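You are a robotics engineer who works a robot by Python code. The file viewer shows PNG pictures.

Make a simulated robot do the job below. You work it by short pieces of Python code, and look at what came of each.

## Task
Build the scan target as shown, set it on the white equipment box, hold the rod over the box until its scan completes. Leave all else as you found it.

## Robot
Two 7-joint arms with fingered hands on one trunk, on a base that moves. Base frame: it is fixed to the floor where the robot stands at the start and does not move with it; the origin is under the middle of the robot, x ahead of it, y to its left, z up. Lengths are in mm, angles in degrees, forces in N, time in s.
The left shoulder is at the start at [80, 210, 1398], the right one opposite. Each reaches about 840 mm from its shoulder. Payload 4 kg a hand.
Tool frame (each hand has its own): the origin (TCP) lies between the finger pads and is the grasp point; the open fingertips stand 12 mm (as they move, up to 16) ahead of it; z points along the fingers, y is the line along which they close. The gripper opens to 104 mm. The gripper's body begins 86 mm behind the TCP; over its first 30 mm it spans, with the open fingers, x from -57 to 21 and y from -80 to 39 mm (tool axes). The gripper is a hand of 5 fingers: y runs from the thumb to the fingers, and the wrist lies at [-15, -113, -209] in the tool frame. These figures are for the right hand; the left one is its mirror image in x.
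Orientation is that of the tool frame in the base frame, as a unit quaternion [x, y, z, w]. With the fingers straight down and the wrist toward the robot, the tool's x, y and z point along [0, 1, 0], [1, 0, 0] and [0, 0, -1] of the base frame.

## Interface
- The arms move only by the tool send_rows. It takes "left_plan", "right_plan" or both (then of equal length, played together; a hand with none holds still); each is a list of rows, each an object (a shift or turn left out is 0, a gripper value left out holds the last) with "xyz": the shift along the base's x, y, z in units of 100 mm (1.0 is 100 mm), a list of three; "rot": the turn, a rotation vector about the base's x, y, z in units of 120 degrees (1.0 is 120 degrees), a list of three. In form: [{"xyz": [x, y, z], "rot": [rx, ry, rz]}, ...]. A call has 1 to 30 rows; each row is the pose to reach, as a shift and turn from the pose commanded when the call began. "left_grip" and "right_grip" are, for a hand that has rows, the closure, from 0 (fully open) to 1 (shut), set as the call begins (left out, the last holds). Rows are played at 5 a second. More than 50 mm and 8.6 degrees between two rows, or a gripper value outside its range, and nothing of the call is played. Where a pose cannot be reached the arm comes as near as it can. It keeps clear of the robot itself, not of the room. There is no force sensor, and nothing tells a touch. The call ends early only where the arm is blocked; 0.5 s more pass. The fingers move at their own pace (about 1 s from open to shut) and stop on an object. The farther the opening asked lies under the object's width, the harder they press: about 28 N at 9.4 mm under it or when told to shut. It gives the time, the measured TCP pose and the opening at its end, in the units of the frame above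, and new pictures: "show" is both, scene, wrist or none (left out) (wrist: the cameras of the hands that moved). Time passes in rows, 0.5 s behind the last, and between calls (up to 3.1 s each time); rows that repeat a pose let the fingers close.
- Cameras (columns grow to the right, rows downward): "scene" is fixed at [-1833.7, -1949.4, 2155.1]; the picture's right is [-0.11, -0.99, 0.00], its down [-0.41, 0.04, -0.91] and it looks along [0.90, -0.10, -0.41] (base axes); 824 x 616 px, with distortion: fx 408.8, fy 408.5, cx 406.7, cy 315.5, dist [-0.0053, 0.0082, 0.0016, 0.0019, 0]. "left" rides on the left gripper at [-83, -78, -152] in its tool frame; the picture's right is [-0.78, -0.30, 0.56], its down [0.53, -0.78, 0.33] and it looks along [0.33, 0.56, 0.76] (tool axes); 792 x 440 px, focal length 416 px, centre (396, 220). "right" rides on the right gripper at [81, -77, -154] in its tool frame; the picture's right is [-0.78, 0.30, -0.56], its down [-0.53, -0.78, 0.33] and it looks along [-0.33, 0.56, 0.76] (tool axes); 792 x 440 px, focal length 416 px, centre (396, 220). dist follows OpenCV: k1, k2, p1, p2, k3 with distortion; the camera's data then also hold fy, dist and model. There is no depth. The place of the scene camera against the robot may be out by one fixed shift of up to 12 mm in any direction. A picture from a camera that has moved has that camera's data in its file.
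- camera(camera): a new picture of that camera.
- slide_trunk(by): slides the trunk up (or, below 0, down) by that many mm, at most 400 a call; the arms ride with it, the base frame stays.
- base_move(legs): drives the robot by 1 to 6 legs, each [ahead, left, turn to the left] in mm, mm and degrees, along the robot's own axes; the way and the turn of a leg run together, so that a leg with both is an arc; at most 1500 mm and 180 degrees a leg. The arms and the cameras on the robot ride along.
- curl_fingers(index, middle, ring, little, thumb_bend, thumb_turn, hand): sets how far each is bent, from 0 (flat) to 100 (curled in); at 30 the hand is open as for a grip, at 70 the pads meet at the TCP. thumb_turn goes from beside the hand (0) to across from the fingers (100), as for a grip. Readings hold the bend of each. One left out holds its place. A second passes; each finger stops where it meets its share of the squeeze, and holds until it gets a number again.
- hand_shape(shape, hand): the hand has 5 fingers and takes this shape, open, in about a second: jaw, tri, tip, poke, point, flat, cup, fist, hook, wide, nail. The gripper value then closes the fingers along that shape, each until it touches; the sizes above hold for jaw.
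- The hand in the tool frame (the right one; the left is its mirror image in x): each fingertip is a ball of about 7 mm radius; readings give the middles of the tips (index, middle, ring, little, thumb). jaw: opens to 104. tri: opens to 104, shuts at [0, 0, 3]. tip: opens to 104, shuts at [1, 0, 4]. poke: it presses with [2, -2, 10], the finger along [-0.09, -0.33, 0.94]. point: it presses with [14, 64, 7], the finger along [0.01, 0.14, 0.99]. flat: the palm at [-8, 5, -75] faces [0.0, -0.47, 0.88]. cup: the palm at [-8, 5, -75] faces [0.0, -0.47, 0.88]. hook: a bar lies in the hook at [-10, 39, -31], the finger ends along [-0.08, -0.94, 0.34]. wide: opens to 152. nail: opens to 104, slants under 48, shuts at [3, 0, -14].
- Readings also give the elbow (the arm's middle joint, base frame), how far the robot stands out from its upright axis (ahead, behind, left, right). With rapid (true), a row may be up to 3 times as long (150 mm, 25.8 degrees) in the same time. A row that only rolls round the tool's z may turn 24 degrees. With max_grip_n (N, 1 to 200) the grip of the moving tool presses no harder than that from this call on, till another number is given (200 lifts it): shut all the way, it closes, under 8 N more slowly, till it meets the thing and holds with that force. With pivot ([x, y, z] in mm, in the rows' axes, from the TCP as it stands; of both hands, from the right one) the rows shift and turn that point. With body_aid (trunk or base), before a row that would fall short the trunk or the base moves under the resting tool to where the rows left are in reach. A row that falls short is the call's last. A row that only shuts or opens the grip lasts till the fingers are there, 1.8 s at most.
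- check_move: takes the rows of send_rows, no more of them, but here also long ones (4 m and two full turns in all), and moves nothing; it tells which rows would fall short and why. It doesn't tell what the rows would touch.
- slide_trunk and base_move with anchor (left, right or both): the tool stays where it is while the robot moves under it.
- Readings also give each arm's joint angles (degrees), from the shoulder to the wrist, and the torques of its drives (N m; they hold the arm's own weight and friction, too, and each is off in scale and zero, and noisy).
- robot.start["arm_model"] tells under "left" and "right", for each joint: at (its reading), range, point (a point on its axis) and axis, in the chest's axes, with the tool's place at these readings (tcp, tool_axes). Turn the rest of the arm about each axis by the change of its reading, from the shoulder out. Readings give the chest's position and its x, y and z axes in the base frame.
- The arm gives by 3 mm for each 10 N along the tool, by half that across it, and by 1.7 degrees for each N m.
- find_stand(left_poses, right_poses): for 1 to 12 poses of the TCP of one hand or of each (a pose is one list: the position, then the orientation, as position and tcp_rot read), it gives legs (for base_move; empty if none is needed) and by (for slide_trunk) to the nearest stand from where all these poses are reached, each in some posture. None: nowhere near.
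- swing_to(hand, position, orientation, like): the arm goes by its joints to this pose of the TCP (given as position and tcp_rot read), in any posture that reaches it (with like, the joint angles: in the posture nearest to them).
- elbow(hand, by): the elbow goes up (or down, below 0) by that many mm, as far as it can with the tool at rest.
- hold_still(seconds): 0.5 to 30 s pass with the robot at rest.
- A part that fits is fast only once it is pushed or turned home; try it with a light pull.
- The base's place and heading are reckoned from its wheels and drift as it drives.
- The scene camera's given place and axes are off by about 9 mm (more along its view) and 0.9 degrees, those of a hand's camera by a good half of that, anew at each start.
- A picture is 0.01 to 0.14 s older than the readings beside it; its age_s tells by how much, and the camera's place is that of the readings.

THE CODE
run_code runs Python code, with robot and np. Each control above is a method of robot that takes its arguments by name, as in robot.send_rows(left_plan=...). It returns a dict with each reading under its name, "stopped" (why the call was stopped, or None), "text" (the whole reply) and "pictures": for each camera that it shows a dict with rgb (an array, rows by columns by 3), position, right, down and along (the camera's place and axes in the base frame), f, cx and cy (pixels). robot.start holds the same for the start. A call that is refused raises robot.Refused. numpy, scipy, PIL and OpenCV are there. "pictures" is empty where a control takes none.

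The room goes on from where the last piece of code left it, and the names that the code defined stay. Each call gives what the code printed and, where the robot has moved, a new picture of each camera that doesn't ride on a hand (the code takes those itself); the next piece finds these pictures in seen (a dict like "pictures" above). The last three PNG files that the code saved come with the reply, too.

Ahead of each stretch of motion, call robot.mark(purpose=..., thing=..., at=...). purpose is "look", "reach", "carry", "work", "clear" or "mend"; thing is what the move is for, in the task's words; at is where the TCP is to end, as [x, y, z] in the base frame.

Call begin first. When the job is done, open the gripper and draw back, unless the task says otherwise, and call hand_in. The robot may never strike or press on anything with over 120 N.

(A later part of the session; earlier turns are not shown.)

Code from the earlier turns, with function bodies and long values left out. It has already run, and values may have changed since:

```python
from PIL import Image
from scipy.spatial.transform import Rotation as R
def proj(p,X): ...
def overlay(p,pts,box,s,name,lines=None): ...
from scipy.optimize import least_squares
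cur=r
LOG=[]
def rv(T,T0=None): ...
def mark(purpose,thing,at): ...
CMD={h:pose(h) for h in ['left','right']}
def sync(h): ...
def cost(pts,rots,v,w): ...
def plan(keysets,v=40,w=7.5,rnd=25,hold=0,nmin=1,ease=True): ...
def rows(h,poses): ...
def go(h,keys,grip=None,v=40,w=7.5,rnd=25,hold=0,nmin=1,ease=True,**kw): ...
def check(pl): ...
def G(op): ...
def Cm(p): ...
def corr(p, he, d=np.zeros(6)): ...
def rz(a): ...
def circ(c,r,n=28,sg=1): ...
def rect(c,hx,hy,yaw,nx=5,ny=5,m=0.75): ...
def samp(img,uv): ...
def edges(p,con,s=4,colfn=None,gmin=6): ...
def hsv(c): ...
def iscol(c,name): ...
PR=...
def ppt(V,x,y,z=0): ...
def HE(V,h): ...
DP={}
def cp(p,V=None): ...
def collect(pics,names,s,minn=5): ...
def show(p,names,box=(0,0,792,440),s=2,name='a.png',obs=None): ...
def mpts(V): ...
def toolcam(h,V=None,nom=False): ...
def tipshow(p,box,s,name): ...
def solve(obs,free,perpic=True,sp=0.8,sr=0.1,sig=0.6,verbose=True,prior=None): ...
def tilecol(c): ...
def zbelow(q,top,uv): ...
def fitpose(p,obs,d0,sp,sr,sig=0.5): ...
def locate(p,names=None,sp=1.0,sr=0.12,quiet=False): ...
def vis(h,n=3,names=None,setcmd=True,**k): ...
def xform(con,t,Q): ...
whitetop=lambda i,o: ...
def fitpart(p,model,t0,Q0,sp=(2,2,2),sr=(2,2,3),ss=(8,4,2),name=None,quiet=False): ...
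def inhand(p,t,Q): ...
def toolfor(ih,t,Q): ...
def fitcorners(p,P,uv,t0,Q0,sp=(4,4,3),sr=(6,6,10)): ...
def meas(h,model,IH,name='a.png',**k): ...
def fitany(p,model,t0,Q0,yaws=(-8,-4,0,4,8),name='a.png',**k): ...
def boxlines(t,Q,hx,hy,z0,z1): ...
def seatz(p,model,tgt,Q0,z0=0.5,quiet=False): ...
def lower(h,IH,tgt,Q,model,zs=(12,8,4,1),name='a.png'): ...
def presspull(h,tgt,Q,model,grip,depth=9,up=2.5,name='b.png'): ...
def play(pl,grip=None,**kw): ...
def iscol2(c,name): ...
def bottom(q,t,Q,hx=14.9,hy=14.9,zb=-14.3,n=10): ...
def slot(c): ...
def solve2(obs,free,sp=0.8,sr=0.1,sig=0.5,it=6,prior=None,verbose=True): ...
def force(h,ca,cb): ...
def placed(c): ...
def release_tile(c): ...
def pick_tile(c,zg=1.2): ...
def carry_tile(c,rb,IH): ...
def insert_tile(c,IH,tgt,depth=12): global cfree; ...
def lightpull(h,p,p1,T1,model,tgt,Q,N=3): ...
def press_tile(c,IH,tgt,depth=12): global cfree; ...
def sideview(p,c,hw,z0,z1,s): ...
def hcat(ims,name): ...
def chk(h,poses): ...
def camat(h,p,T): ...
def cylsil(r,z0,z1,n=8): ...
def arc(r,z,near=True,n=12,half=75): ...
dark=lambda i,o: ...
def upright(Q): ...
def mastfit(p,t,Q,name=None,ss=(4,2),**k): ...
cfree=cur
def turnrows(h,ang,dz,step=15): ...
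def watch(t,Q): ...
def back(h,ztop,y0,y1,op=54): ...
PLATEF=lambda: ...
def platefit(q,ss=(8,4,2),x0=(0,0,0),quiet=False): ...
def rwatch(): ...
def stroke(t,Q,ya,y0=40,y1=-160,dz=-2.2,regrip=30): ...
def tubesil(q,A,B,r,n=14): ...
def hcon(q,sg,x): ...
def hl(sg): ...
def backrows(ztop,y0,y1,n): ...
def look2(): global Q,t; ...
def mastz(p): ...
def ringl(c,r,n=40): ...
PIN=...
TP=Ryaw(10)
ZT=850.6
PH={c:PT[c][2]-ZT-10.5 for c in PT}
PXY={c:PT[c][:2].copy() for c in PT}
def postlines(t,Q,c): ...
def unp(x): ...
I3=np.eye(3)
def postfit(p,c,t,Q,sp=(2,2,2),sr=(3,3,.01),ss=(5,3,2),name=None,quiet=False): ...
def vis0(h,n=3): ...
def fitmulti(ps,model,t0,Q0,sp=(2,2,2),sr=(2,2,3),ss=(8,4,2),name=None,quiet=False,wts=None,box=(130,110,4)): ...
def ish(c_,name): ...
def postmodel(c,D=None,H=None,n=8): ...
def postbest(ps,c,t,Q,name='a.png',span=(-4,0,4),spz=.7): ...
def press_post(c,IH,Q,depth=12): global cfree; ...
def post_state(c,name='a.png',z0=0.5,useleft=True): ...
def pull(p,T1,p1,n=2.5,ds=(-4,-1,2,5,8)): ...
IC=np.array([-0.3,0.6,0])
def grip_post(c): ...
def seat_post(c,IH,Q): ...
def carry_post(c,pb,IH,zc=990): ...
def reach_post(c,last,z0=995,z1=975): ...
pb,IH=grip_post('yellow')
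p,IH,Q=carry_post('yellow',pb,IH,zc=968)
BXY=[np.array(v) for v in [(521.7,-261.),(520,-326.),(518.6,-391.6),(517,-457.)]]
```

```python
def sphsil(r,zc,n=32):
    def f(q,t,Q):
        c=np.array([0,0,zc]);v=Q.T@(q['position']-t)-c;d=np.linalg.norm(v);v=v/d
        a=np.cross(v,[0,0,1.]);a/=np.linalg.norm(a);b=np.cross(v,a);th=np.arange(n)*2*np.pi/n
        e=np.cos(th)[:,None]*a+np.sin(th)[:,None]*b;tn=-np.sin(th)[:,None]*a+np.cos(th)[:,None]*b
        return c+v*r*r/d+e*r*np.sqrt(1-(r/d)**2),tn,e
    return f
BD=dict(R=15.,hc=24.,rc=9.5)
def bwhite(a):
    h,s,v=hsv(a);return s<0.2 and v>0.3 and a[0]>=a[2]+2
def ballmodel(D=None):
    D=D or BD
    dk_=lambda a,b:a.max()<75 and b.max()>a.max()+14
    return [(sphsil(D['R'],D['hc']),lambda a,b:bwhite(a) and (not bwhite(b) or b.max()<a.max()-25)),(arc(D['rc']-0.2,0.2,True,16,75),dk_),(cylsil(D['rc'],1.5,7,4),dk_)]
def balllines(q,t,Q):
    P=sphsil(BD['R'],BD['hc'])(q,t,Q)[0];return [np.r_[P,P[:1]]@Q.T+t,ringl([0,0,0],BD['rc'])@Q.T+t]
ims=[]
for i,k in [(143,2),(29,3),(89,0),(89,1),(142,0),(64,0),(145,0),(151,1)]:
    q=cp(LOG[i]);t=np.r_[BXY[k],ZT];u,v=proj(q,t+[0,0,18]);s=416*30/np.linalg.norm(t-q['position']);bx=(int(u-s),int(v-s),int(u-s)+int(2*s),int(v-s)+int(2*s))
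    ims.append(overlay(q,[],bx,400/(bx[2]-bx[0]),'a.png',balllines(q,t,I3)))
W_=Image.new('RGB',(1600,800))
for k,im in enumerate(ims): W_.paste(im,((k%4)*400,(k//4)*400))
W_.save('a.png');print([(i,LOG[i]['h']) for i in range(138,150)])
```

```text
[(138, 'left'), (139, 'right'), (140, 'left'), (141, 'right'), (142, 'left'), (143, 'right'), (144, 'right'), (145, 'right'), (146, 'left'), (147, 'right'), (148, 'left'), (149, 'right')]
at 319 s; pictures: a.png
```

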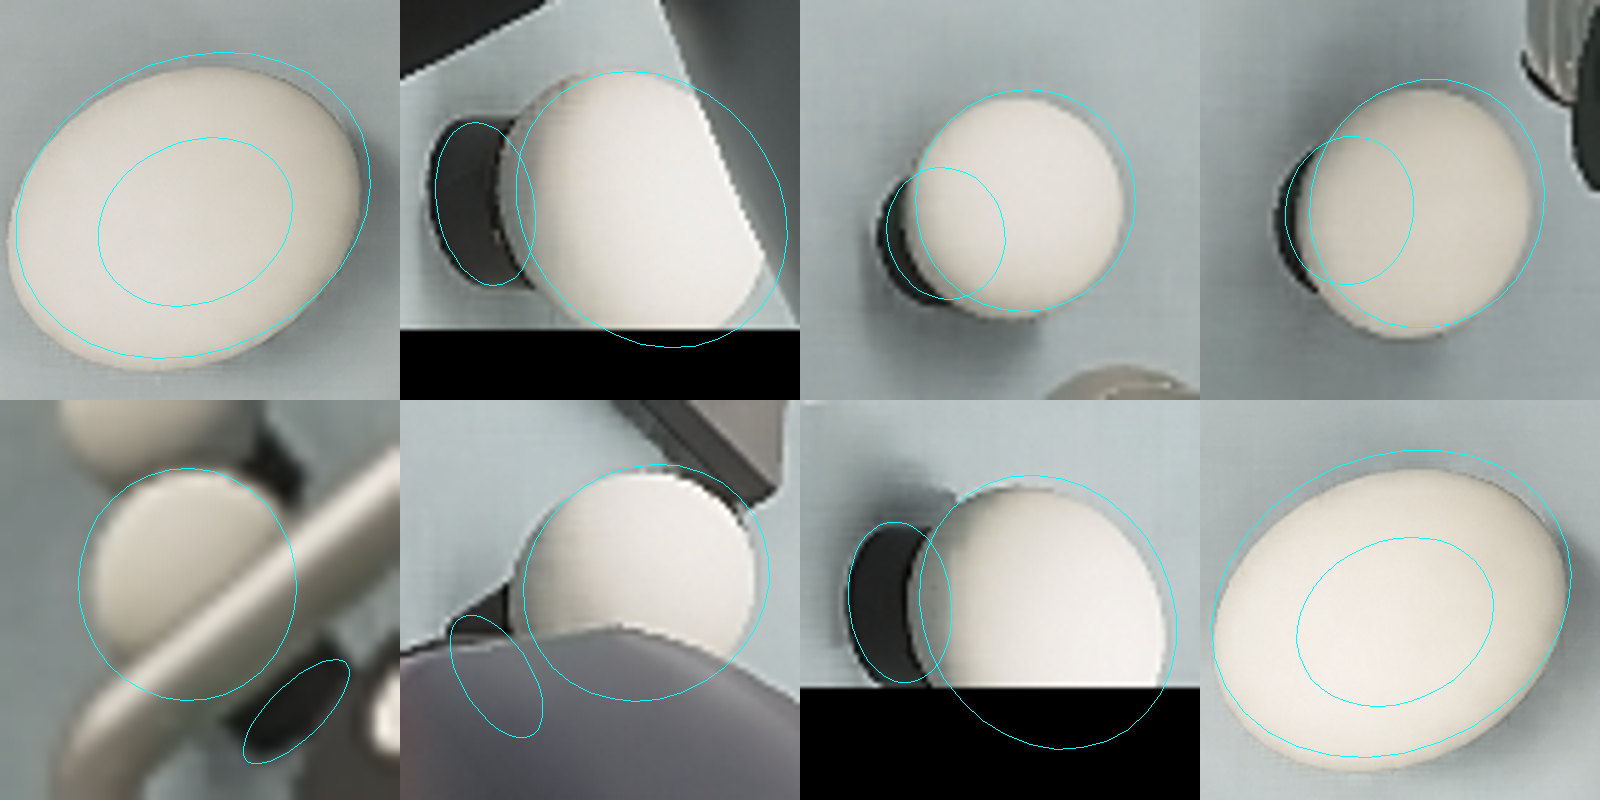

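```python
BD.update(hc=23,rc=10);BXY=[b+[-1,-1] for b in BXY]
use=[(143,[2]),(141,[2]),(29,[3]),(89,[0,1]),(142,[0,1,2,3]),(64,[0]),(145,[0]),(151,[1]),(159,[0]),(3,[0,1,2,3]),(5,[0,1,2,3])]
pics=[LOG[i] for i,_ in use];DP0={p['i']:DP.get(p['i'],np.zeros(6)).copy() for p in pics}
pri=[(1.5,.15) if i in (143,151,159) else (.6,.08) for i,_ in use]
x=np.r_[BD['R'],BD['hc'],BD['rc'],np.concatenate(BXY),np.zeros(6*len(pics))];x00=x.copy()
def unp(x): return dict(R=x[0],hc=x[1],rc=x[2]),x[3:11].reshape(4,2),[corr(p,HE(PR,p['h']),DP0[p['i']]+x[11+6*j:17+6*j]) for j,p in enumerate(pics)]
for s in (4,3,2):
    D,V,qs=unp(x);obs=[];M=ballmodel(D)
    for j,q in enumerate(qs):
        for b in use[j][1]:
            t=np.r_[V[b],ZT]
            for k,(con,fn) in enumerate(M):
                e=edges(q,xform(con(q,t,I3),t,I3),max(1.5,s*min(1,250/np.linalg.norm(t-q['position']))),fn)
                if len(e): obs.append((j,b,k,e))
    def f(x,raw=False):
        D,V,qs=unp(x);M=ballmodel(D);z=[]
        for j,b,k,e in obs:
            t=np.r_[V[b],ZT];P=M[k][0](qs[j],t,I3)[0][e[:,0].astype(int)]+t
            z.append(((proj(qs[j],P)-e[:,1:3])*e[:,3:5]).sum(1))
        z=np.concatenate(z)
        if raw: return z
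        z=z/max(.4,s/4);return np.r_[np.sign(z)*np.sqrt(np.log1p(z*z)),(x[:11]-x00[:11])/3,np.concatenate([x[11+6*j:17+6*j]/np.r_[[a]*3,[b]*3] for j,(a,b) in enumerate(pri)])]
    x=least_squares(f,x,max_nfev=15).x
    print(s,len(f(x,True)),np.median(abs(f(x,True))),x[:3].round(2).tolist(),x[3:11].round(1).tolist())
BD,V,qs=unp(x);BXY=[v.copy() for v in V]
print(cur['right_fingertips'])
```

```text
4 652 0.21518910582196016 [14.7, 22.5, 9.84] [520.8, -261.8, 519.2, -326.9, 517.7, -391.9, 515.7, -457.2]
3 673 0.20333383208682085 [14.67, 22.55, 9.85] [520.8, -261.9, 519.2, -327.0, 517.7, -392.0, 515.9, -456.7]
2 675 0.19252102584700254 [14.67, 22.54, 9.82] [520.8, -261.9, 519.2, -327.0, 517.6, -392.0, 515.8, -456.8]
[[9.4, 10.6, 4.0], [-7.3, 10.6, 3.4], [-25.0, -5.9, -61.1], [-36.9, -6.7, -67.2], [0.1, -10.9, 3.5]]
at 319 s; pictures: none, as the robot has not moved
```

```python
BC=np.array([-0.3,0.4,4.5+BD['hc']])
def ballbest(ps,t,Q,name='a.png',span=(-6,0,6),sp=(2,2,.7),sr=(5,5,.01),quiet=False):
    res=[];piv=t+Q@[0,0,BD['hc']]
    for a in span:
        for b in span:
            Q1=R.from_rotvec(np.radians([a,b,0])).as_matrix()@Q
            res.append(fitball(ps,piv,Q1,sp=sp,sr=sr,ss=(5,3,2),quiet=True))
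    res.sort(key=lambda r:-r[2])
    if len(res)>1: print([(round(r[2]),np.degrees(r[1][:2,2]).round(1).tolist()) for r in res[:5]])
    cc,Q,_=fitball(ps,res[0][0],res[0][1],sp=sp,sr=sr,ss=(3,2),name=name,quiet=quiet)
    return cc-Q@[0,0,BD['hc']],Q
def ballmodel_c():
    hc=BD['hc'];dk_=lambda a,b:a.max()<75 and b.max()>a.max()+10
    return [(sphsil(BD['R'],0),lambda a,b:bwhite(a) and (not bwhite(b) or b.max()<a.max()-25)),(arc(BD['rc']-0.2,0.2-hc,True,18,75),dk_),(cylsil(BD['rc'],1.5-hc,7-hc,4),dk_)]
def fitball(ps,cc,Q,**k): return fitmulti(ps,ballmodel_c(),cc,Q,**k)
def reach_ball(k,last,z0,z1=940):
    p0,T0=CMD['right'];g=np.r_[BXY[k],ZT]-TP@BC
    mark('clear',last,np.r_[p0[:2],z0])
    play({'right':[(p0+[0,0,-1],T0)]},{'right':G(44)},max_grip_n=200)
    mark('reach','white ball',g)
    go('right',[(np.r_[p0[:2],z0],T0),(np.r_[g[:2],z1],TP),(g,TP)],v=42,rnd=22)
def grip_ball(k):
    p=vis0('right')
    t,Q=ballbest([p],np.r_[BXY[k],ZT],I3,span=(0,),sp=(2,2,.8),sr=(.2,.2,.01),name='b.png')
    e=inhand(p,t,Q)[0]-BC;print('off',e)
    assert np.linalg.norm(e)<6 and np.linalg.norm(t[:2]-BXY[k])<5
    CMD['right']=(p['vt'],p['vT']);g=p['vt']+p['vT']@e
    if np.linalg.norm(e[:2])>1.2: play({'right':[(g,TP)]})
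    play({'right':[(g,TP)]},{'right':G(21)})
    p=vis0('right');t,Q=ballbest([p],t,I3,name='c.png');IH=inhand(p,t,Q);print('picked',IH[0],cur['right_opening'],cur['right_fingertips'])
    assert cur['right_opening']>22
    return p,IH
reach_ball(0,'yellow post',960,950);pb,IH=grip_ball(0)
```

```text
fit n [47] score 37.6 t [520.55, -261.62, 874.19] tilt [-0.01, -0.07] sd [0.21, 0.15, 0.35, 0.18, 0.18]
off [ 1.1 -1.4 -2.6]
[(33, [-0.9, -0.6]), (32, [-0.7, -0.4]), (32, [-0.6, -0.3]), (32, [-0.7, -0.3]), (32, [-0.6, -0.4])]
fit n [40] score 32.8 t [518.37, -261.49, 874.46] tilt [-0.95, -0.47] sd [0.29, 0.18, 0.45, 0.39, 0.5]
picked [-1.1 -0.  27.8] 22.2 [[9.4, 16.1, 2.2], [-10.9, 18.2, 3.1], [-24.8, -7.3, -61.4], [-35.5, -7.7, -67.2], [0.1, -15.5, 1.5]]
at 324 s; pictures: scene, b.png, c.png
```

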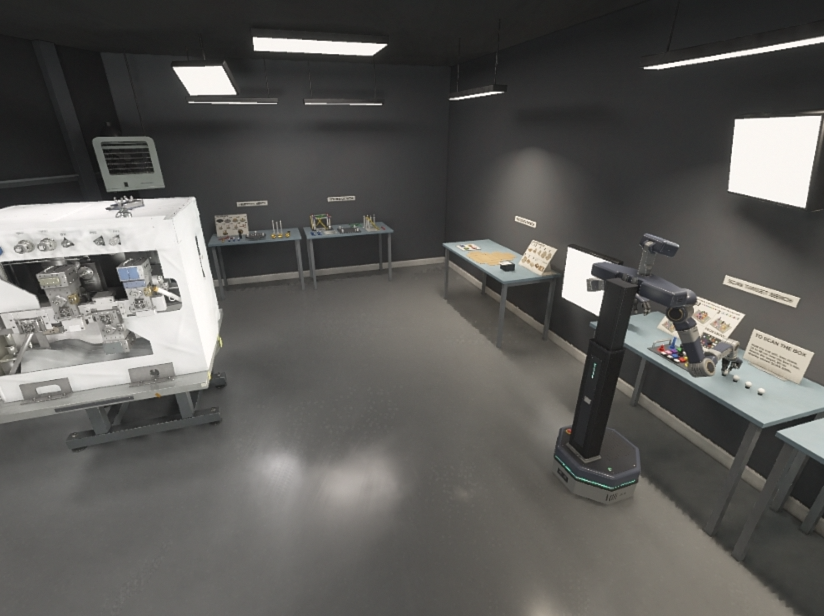

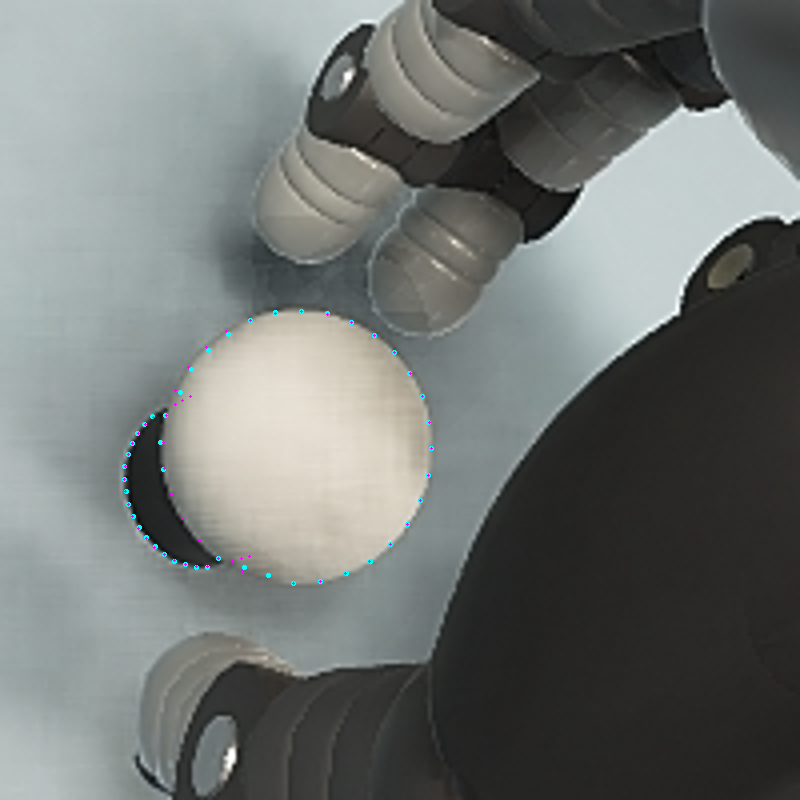

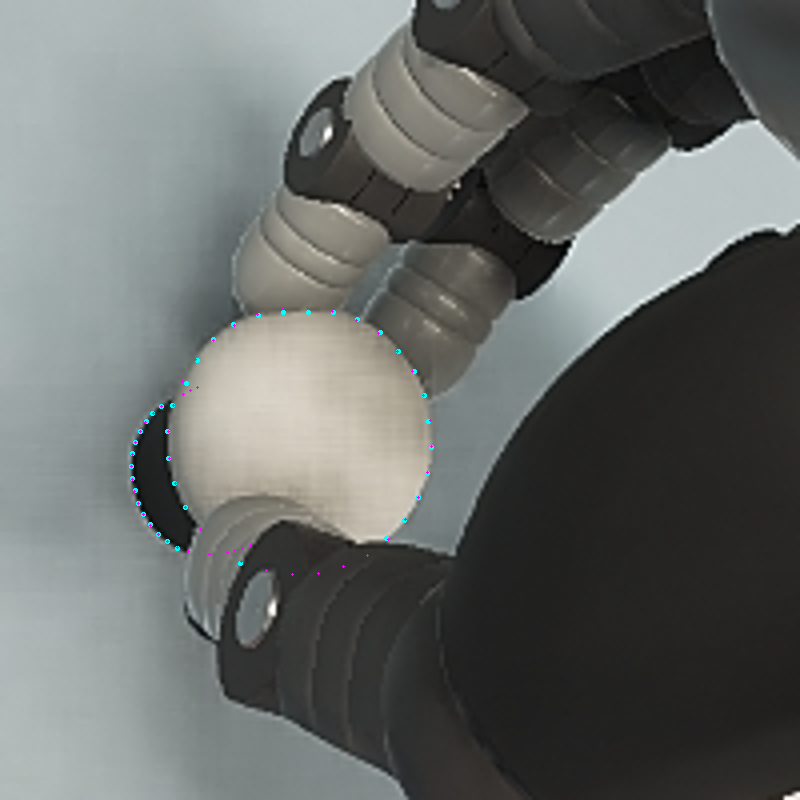

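```python
TOP={c:PIN[c]+[0,0,PH[c]] for c in PIN}
def carry_ball(c,pb,IH,zc,grip=None):
    CMD['right']=(pb['vt'],pb['vT']);p0,T0=CMD['right']
    p1,T1=toolfor(IH,TOP[c]+[0,0,18],upright(TP@IH[1]));zc=max(zc,p1[2]+12)
    mark('carry','white ball',p1)
    go('right',[(np.r_[p0[:2],zc],T0),(np.r_[p1[:2],zc],T1),(p1,T1)],grip=grip,v=42,rnd=30 if zc-p1[2]>30 else 12)
    return ball_hover(c,IH)
def ball_hover(c,IH):
    p=vis('right');l=vis('left',setcmd=False,quiet=True)
    t,Q=ballbest([p,l],p['vt']+p['vT']@IH[0],p['vT']@IH[1],sp=(2,2,1.5));IH=inhand(p,t,Q);print('in hand',IH[0],'err',t-TOP[c],cur['right_opening'])
    tp,Qq,_=fitmulti([p],postmodel(c)[:4],PIN[c],I3,sp=(1,1,.3),sr=(.3,.3,.01),ss=(3,2),quiet=True);print('post at',tp-PIN[c])
    return p,IH,Q
p,IH,Q=carry_ball('red',pb,IH,985,G(17.5))
```

```text
loc right n 110 med 0.26 d [0.42, 0.89, 0.35, -0.18, -0.05, -0.05] sd [0.3, 0.27, 0.35] tcp [424.8  70.  938.9] rot [-0.34, 0.99, 10.05] cmd- [-1.   0.6  2.1]
[(50, [2.0, -0.8]), (49, [2.4, -0.8]), (49, [2.0, -0.9]), (49, [1.7, -0.7]), (48, [2.3, -0.8])]
fit n [32, 40] score 48.5 t [425.77, 67.23, 930.32] tilt [2.7, -0.9] sd [0.18, 0.16, 0.21, 0.44, 0.55]
in hand [-2.2  0.  31.1] err [ 1.1 -1.8 12.7] 21.4
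post at [-0.3  0.2 -0. ]
at 327 s; pictures: scene, a.png
```

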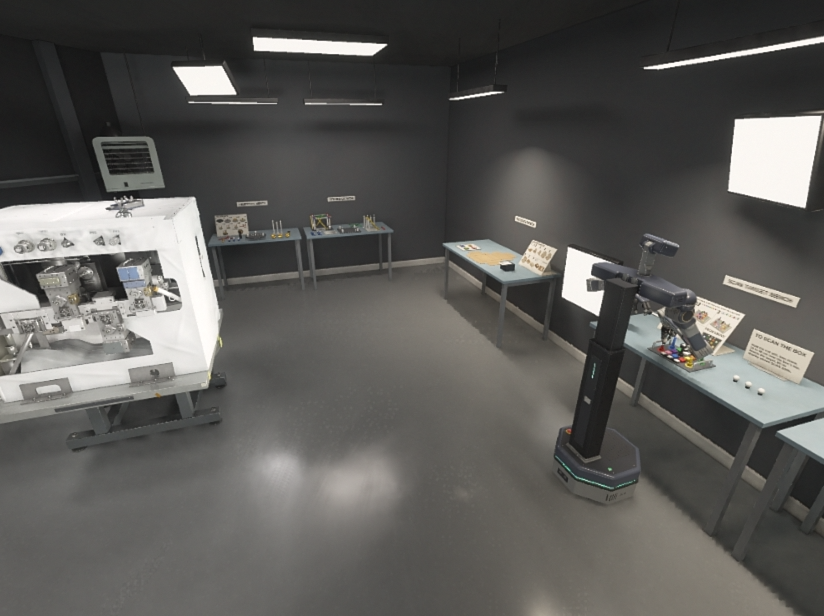

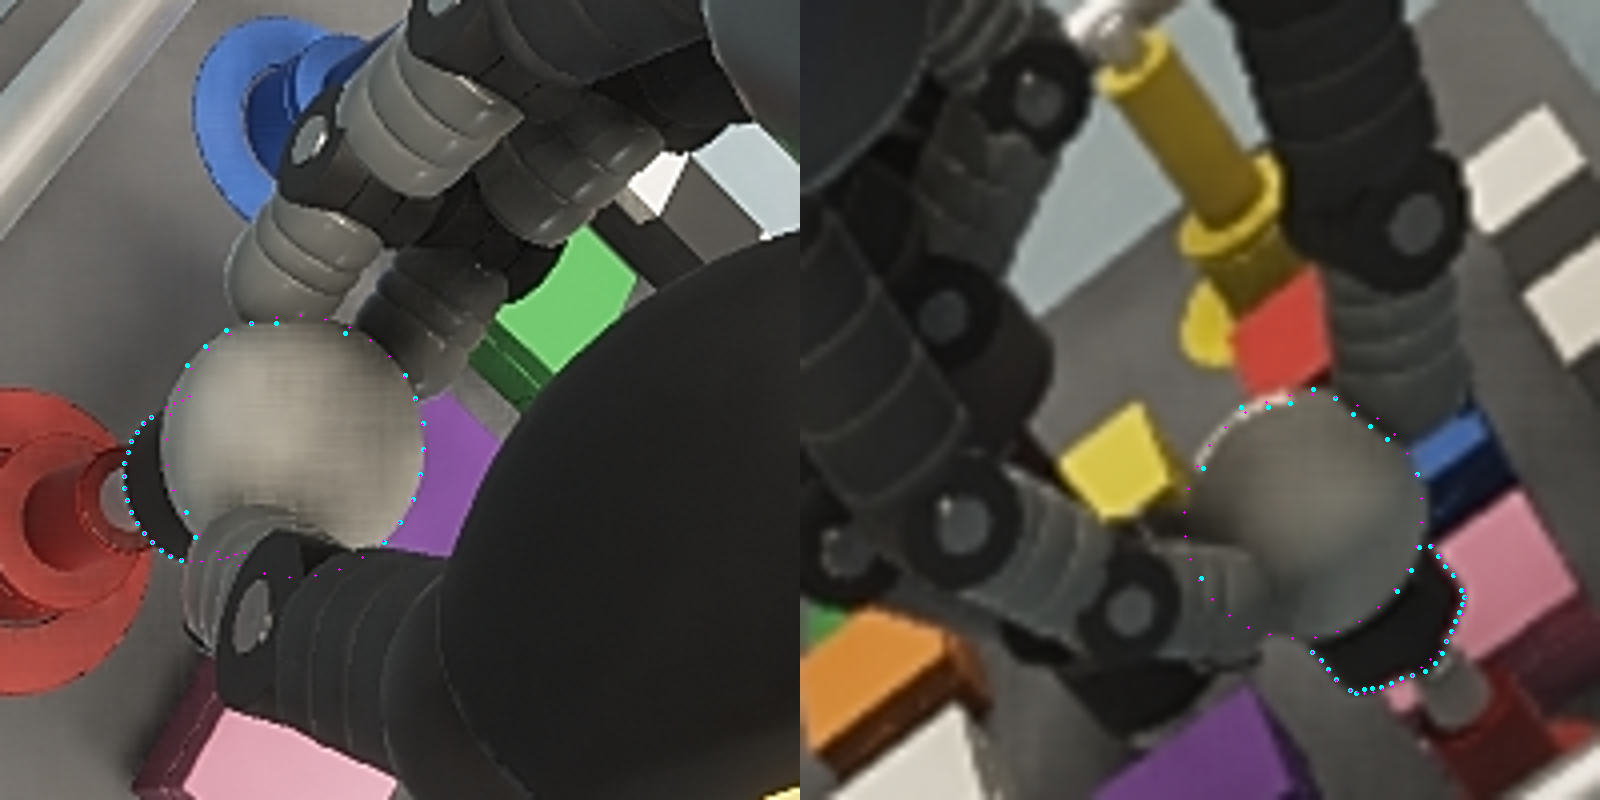

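```python
def press_ball(c,IH,Q,h0,depth=13):
    global cfree
    cfree=cur
    p1,T1=toolfor(IH,TOP[c],upright(Q));print('turn',rv(T1,CMD['right'][1]))
    assert np.linalg.norm(rv(T1,CMD['right'][1]))<8.5
    mark('work','white ball',p1)
    zs=[z for z in (14.5,) if z<h0-2]+[min(11.5,h0-1),9.5,7,3,-1,-5,-9,-depth]
    play({'right':[(p1+[0,0,z],T1) for z in zs]})
    return p1,T1
def ball_state(c,name='a.png',z0=0.5):
    p=vis('right',setcmd=False,quiet=True);l=vis('left',setcmd=False,quiet=True)
    cc,Q,s=fitball([p,l],TOP[c]+[0,0,BD['hc']+z0],I3,sp=(.5,.5,4),sr=(1,1,.01),ss=(6,3,2),name=name);t=cc-Q@[0,0,BD['hc']]
    print('  ball-top',(t-TOP[c]).round(2).tolist(),'tcp',(p['vt']-TOP[c]).round(1).tolist(),'force',force('right',cfree,cur),'open',cur['right_opening'])
    return p,t,Q
p1,T1=press_ball('red',IH,Q,12.7);p,t,Q=ball_state('red')
```

```text
turn [-0.9 -2.7  0. ]
fit n [34, 39] score 48.6 t [423.49, 69.36, 917.03] tilt [-0.16, -0.59] sd [0.17, 0.14, 0.19, 0.4, 0.52]
  ball-top [-0.02, 0.21, -0.63] tcp [-0.9, 3.4, 28.6] force [-3.2 -3.2 19.1] open 22.3
at 329 s; pictures: scene, a.png
```

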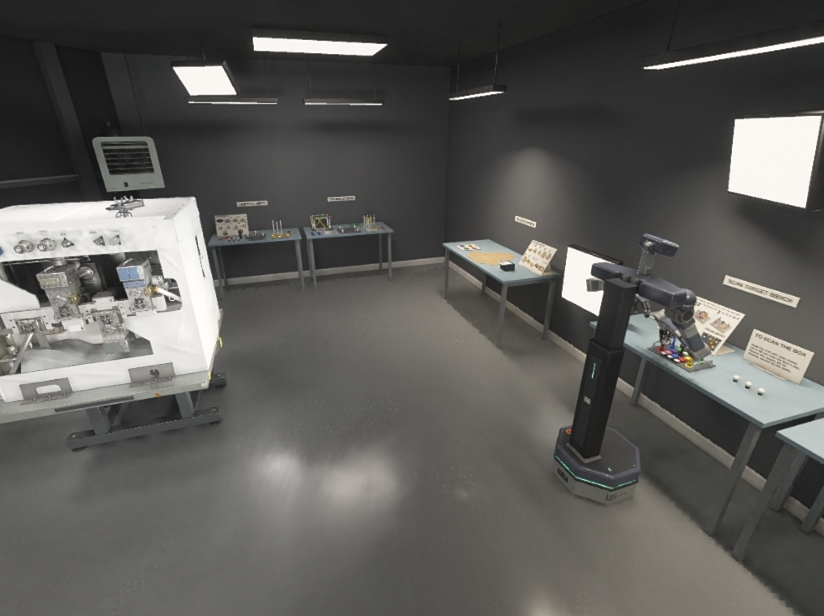

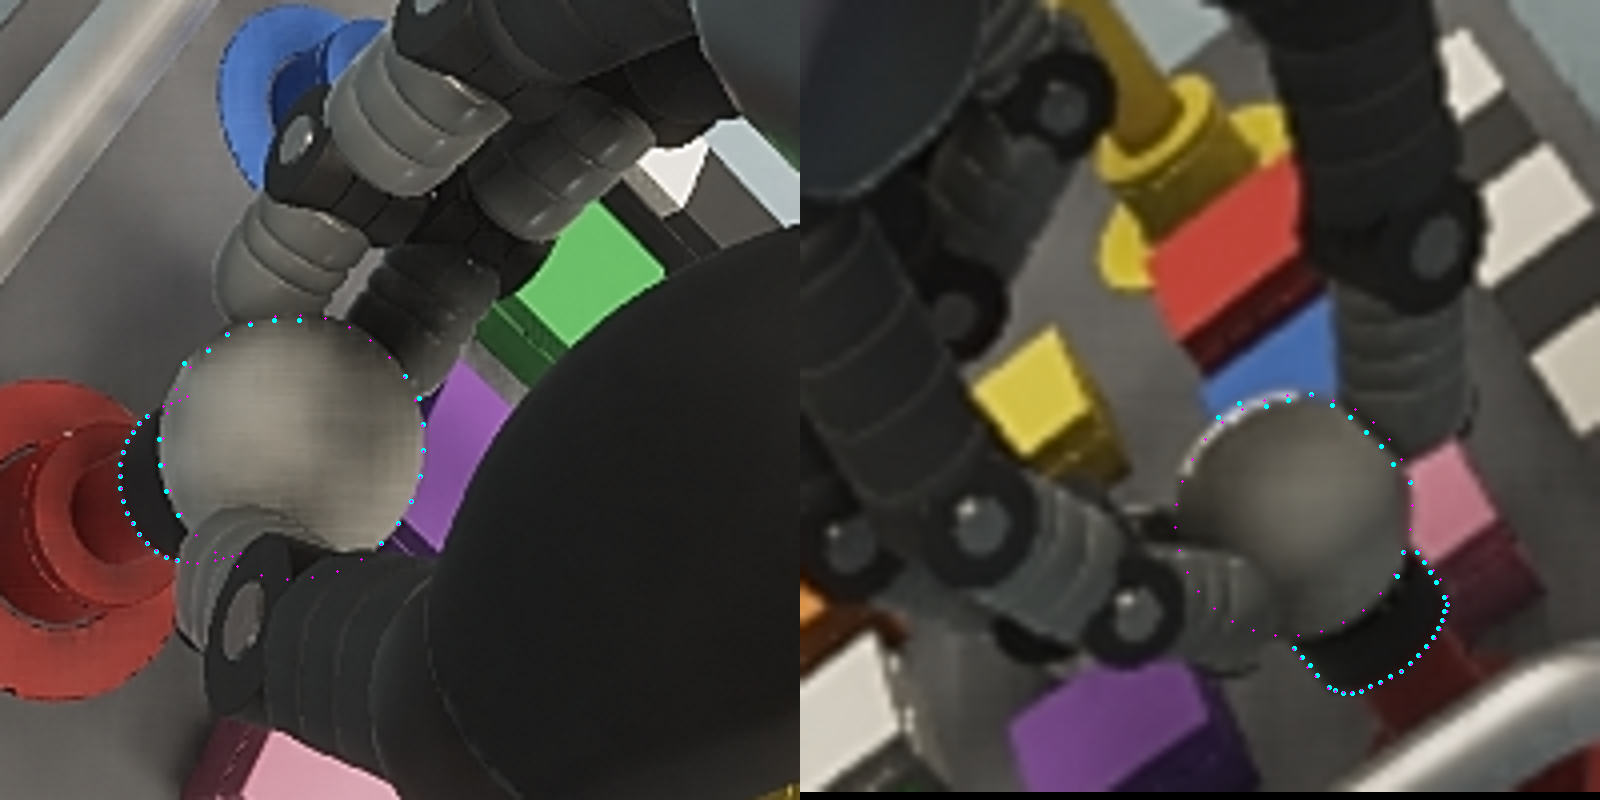

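```python
pull(p,T1,p1,n=2.5,ds=(-5,-2,0,2,4));p,t,Q=ball_state('red')
```

```text
fit n [30, 36] score 49.7 t [423.5, 69.34, 917.3] tilt [0.22, -0.65] sd [0.16, 0.16, 0.19, 0.44, 0.49]
  ball-top [-0.16, 0.21, -0.36] tcp [-1.2, 4.6, 33.1] force [ 0.2 -1.2 -0.7] open 23.0
at 331 s; pictures: scene, a.png
```

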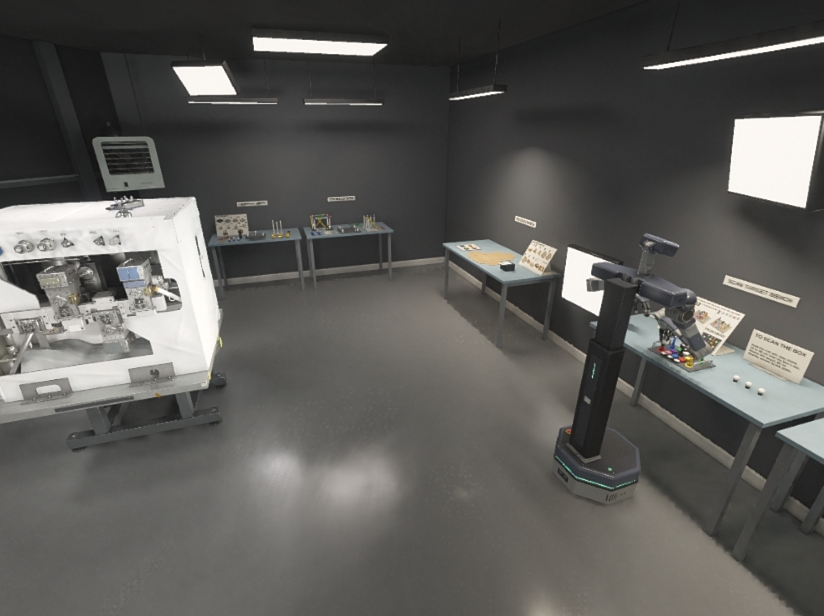

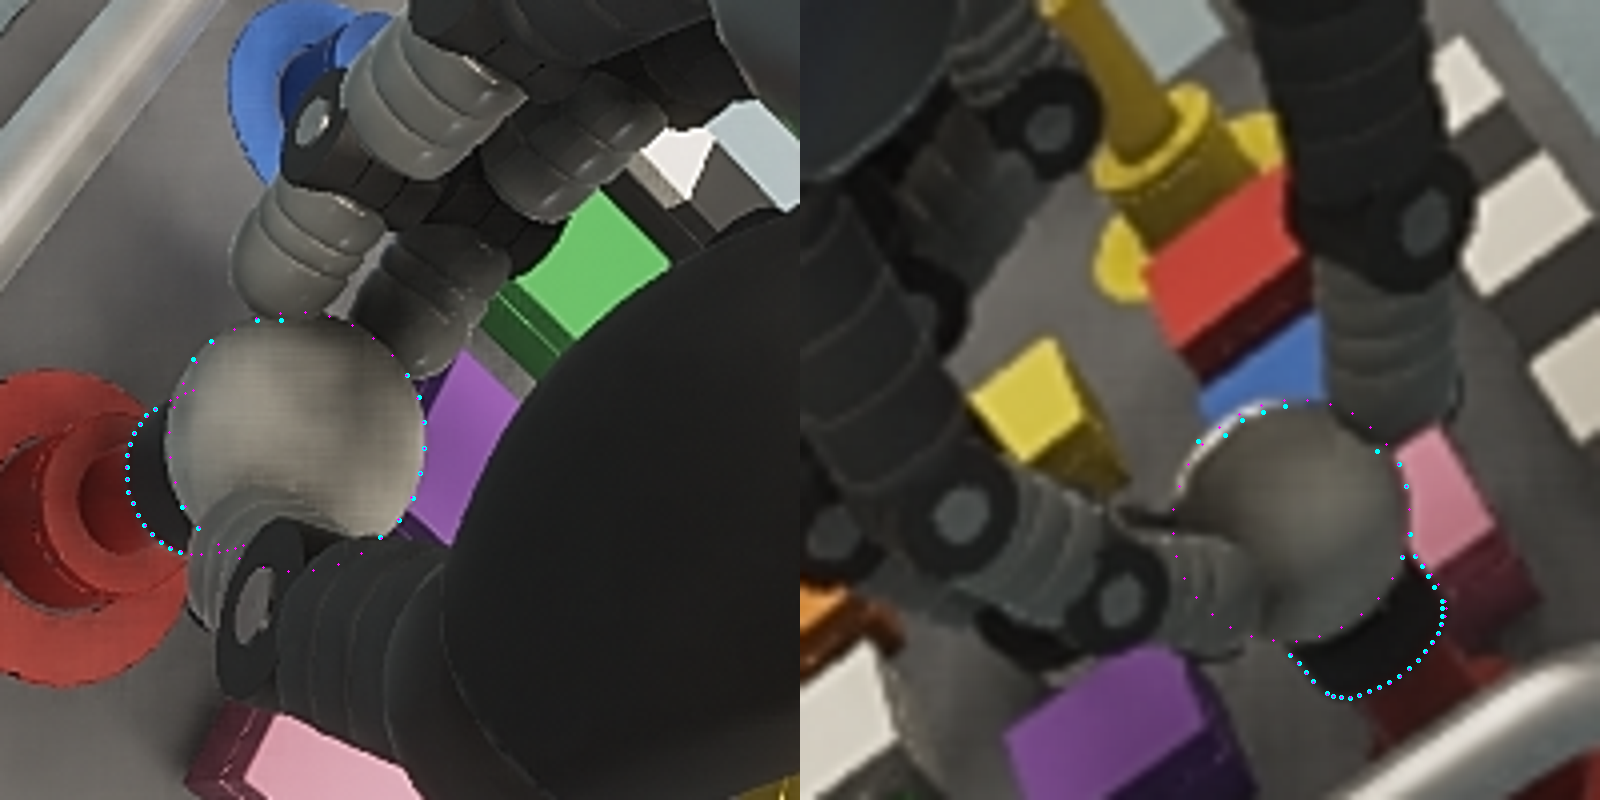

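```python
BC=np.array([-0.5,0.6,2.3+BD['hc']])
def grip_ball(k,op=19):
    p=vis0('right')
    t,Q=ballbest([p],np.r_[BXY[k],ZT],I3,span=(0,),sp=(2,2,.8),sr=(.2,.2,.01),name=None)
    e=inhand(p,t,Q)[0]-BC;print('off',e)
    assert np.linalg.norm(e)<6 and np.linalg.norm(t[:2]-BXY[k])<5
    CMD['right']=(p['vt'],p['vT']);g=p['vt']+p['vT']@e
    if np.linalg.norm(e[:2])>1.2: play({'right':[(g,TP)]})
    play({'right':[(g,TP)]},{'right':G(op)})
    p=vis0('right');t,Q=ballbest([p],t,I3,name='c.png');IH=inhand(p,t,Q);print('picked',IH[0],cur['right_opening'],cur['right_fingertips'])
    assert cur['right_opening']>20.5 and IH[0][2]<29
    return p,IH
def carry_ball(c,pb,IH,zc,grip=None):
    CMD['right']=(pb['vt'],pb['vT']);p0,T0=CMD['right']
    p1,T1=toolfor(IH,TOP[c]+[0,0,20],upright(TP@IH[1]));zc=max(zc,p1[2]+14)
    mark('carry','white ball',p1)
    go('right',[(np.r_[p0[:2],zc],T0),(np.r_[p1[:2],zc],T1),(p1,T1)],grip=grip,v=42,rnd=28)
    return ball_hover(c,IH)
reach_ball(1,'white ball',985,955);pb,IH=grip_ball(1);p,IH,Q=carry_ball('blue',pb,IH,990)
```

```text
fit n [47] score 37.5 t [518.97, -326.55, 874.74] tilt [0.03, -0.05] sd [0.21, 0.15, 0.36, 0.18, 0.18]
off [ 1.9 -0.3 -0.8]
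[(34, [-1.2, 0.2]), (34, [-1.1, 0.3]), (34, [-1.1, 0.2]), (34, [-1.1, 0.3]), (34, [-1.2, 0.2])]
fit n [39] score 33.8 t [517.61, -327.12, 874.58] tilt [-1.18, 0.2] sd [0.29, 0.18, 0.43, 0.37, 0.52]
picked [-1.3  0.6 25.3] 22.7 [[9.3, 18.4, 4.5], [-9.5, 19.2, 2.9], [-24.9, -6.2, -59.3], [-36.2, -8.5, -67.3], [-0.3, -17.2, 1.9]]
loc right n 102 med 0.18 d [0.21, -0.6, 0.69, -0.1, -0.03, -0.05] sd [0.48, 0.38, 0.43] tcp [514.1  69.5 985.4] rot [0.12, 0.9, 9.82] cmd- [-0.6 -1.  -0. ]
[(57, [1.4, 1.4]), (56, [1.6, 0.8]), (56, [1.2, 1.1]), (56, [1.5, 1.2]), (55, [1.5, 1.0])]
fit n [37, 46] score 55.8 t [515.15, 66.78, 979.0] tilt [1.74, 0.66] sd [0.15, 0.15, 0.16, 0.47, 0.51]
in hand [-3.1  0.3 29. ] err [ 0.8 -0.8 16.4] 22.5
post at [-0.3  0.4 -0. ]
at 340 s; pictures: scene, c.png, a.png
```

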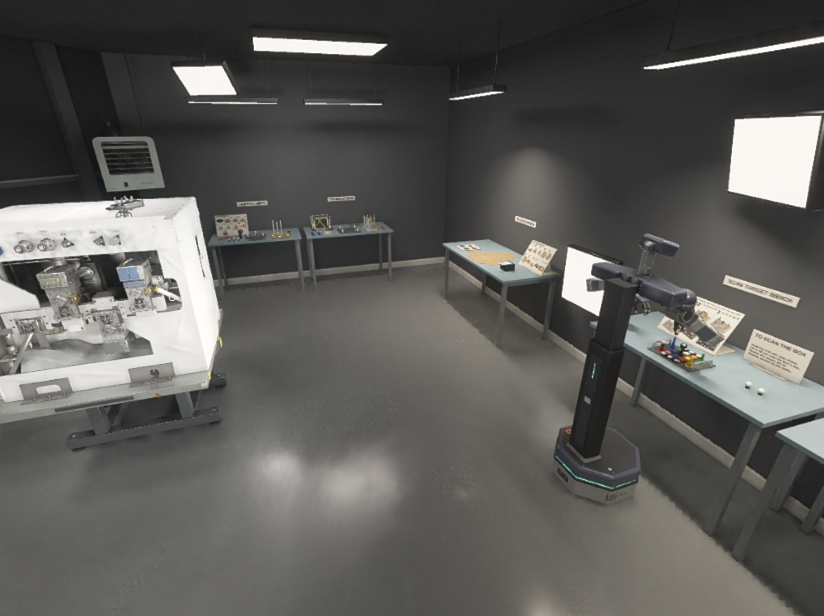

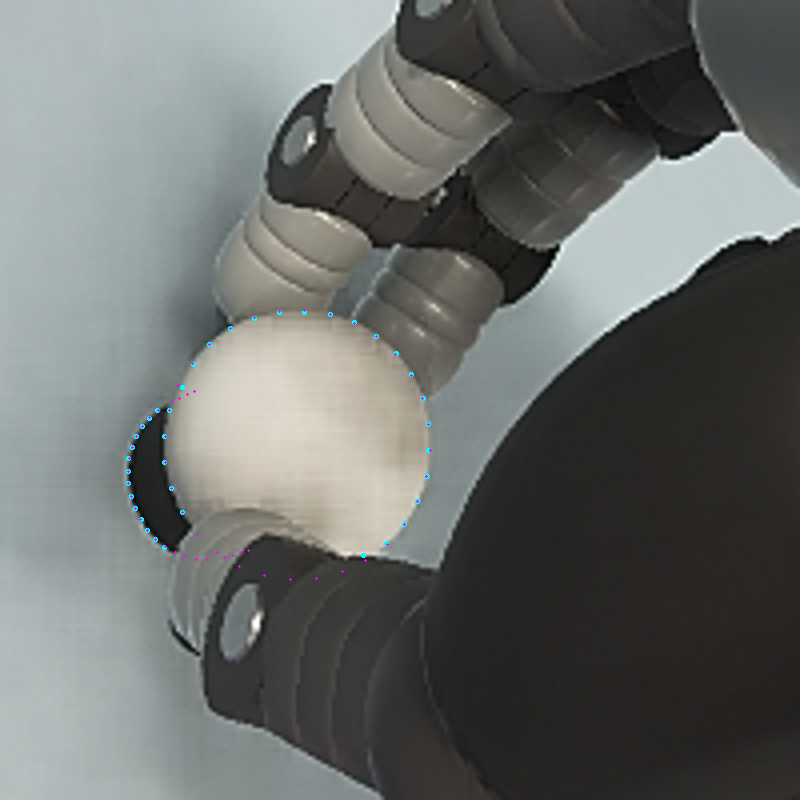

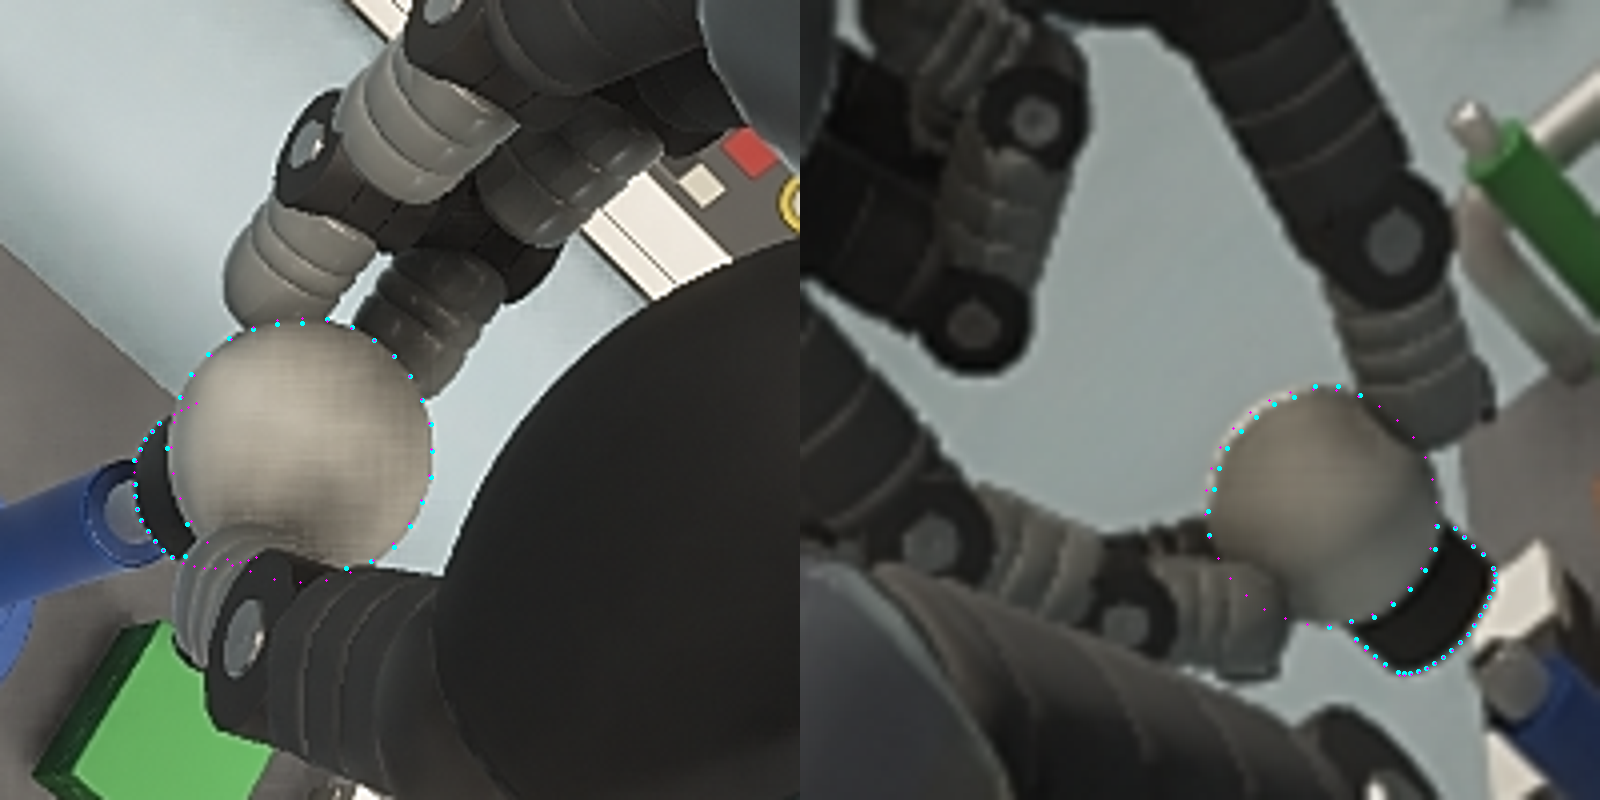

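```python
def seat_ball(c,p,IH,Q):
    h0=(p['vt']+p['vT']@IH[0]-TOP[c])[2]
    p1,T1=press_ball(c,IH,Q,h0);p,t,Q=ball_state(c,'a.png')
    if t[2]-TOP[c][2]>0.5: raise RuntimeError('not home')
    pull(p,T1,p1,n=2.5,ds=(-5,-2,0,2,4));p,t,Q=ball_state(c,'b.png')
    if t[2]-TOP[c][2]>0.6: raise RuntimeError('came free')
seat_ball('blue',p,IH,Q)
```

```text
turn [ 0.7 -1.7  0. ]
fit n [31, 41] score 48.4 t [513.84, 67.53, 962.17] tilt [0.45, -0.17] sd [0.16, 0.15, 0.16, 0.43, 0.55]
  ball-top [-0.02, 0.23, -0.49] tcp [-0.9, 3.6, 17.7] force [-2.2 -0.4  4.8] open 23.3
fit n [33, 36] score 45.6 t [513.41, 67.23, 962.13] tilt [-0.28, -0.57] sd [0.17, 0.13, 0.17, 0.4, 0.56]
  ball-top [-0.17, 0.09, -0.53] tcp [-1.1, 3.9, 20.2] force [-0.5 -0.4 -4.6] open 22.8
at 343 s; pictures: scene, a.png, b.png
```

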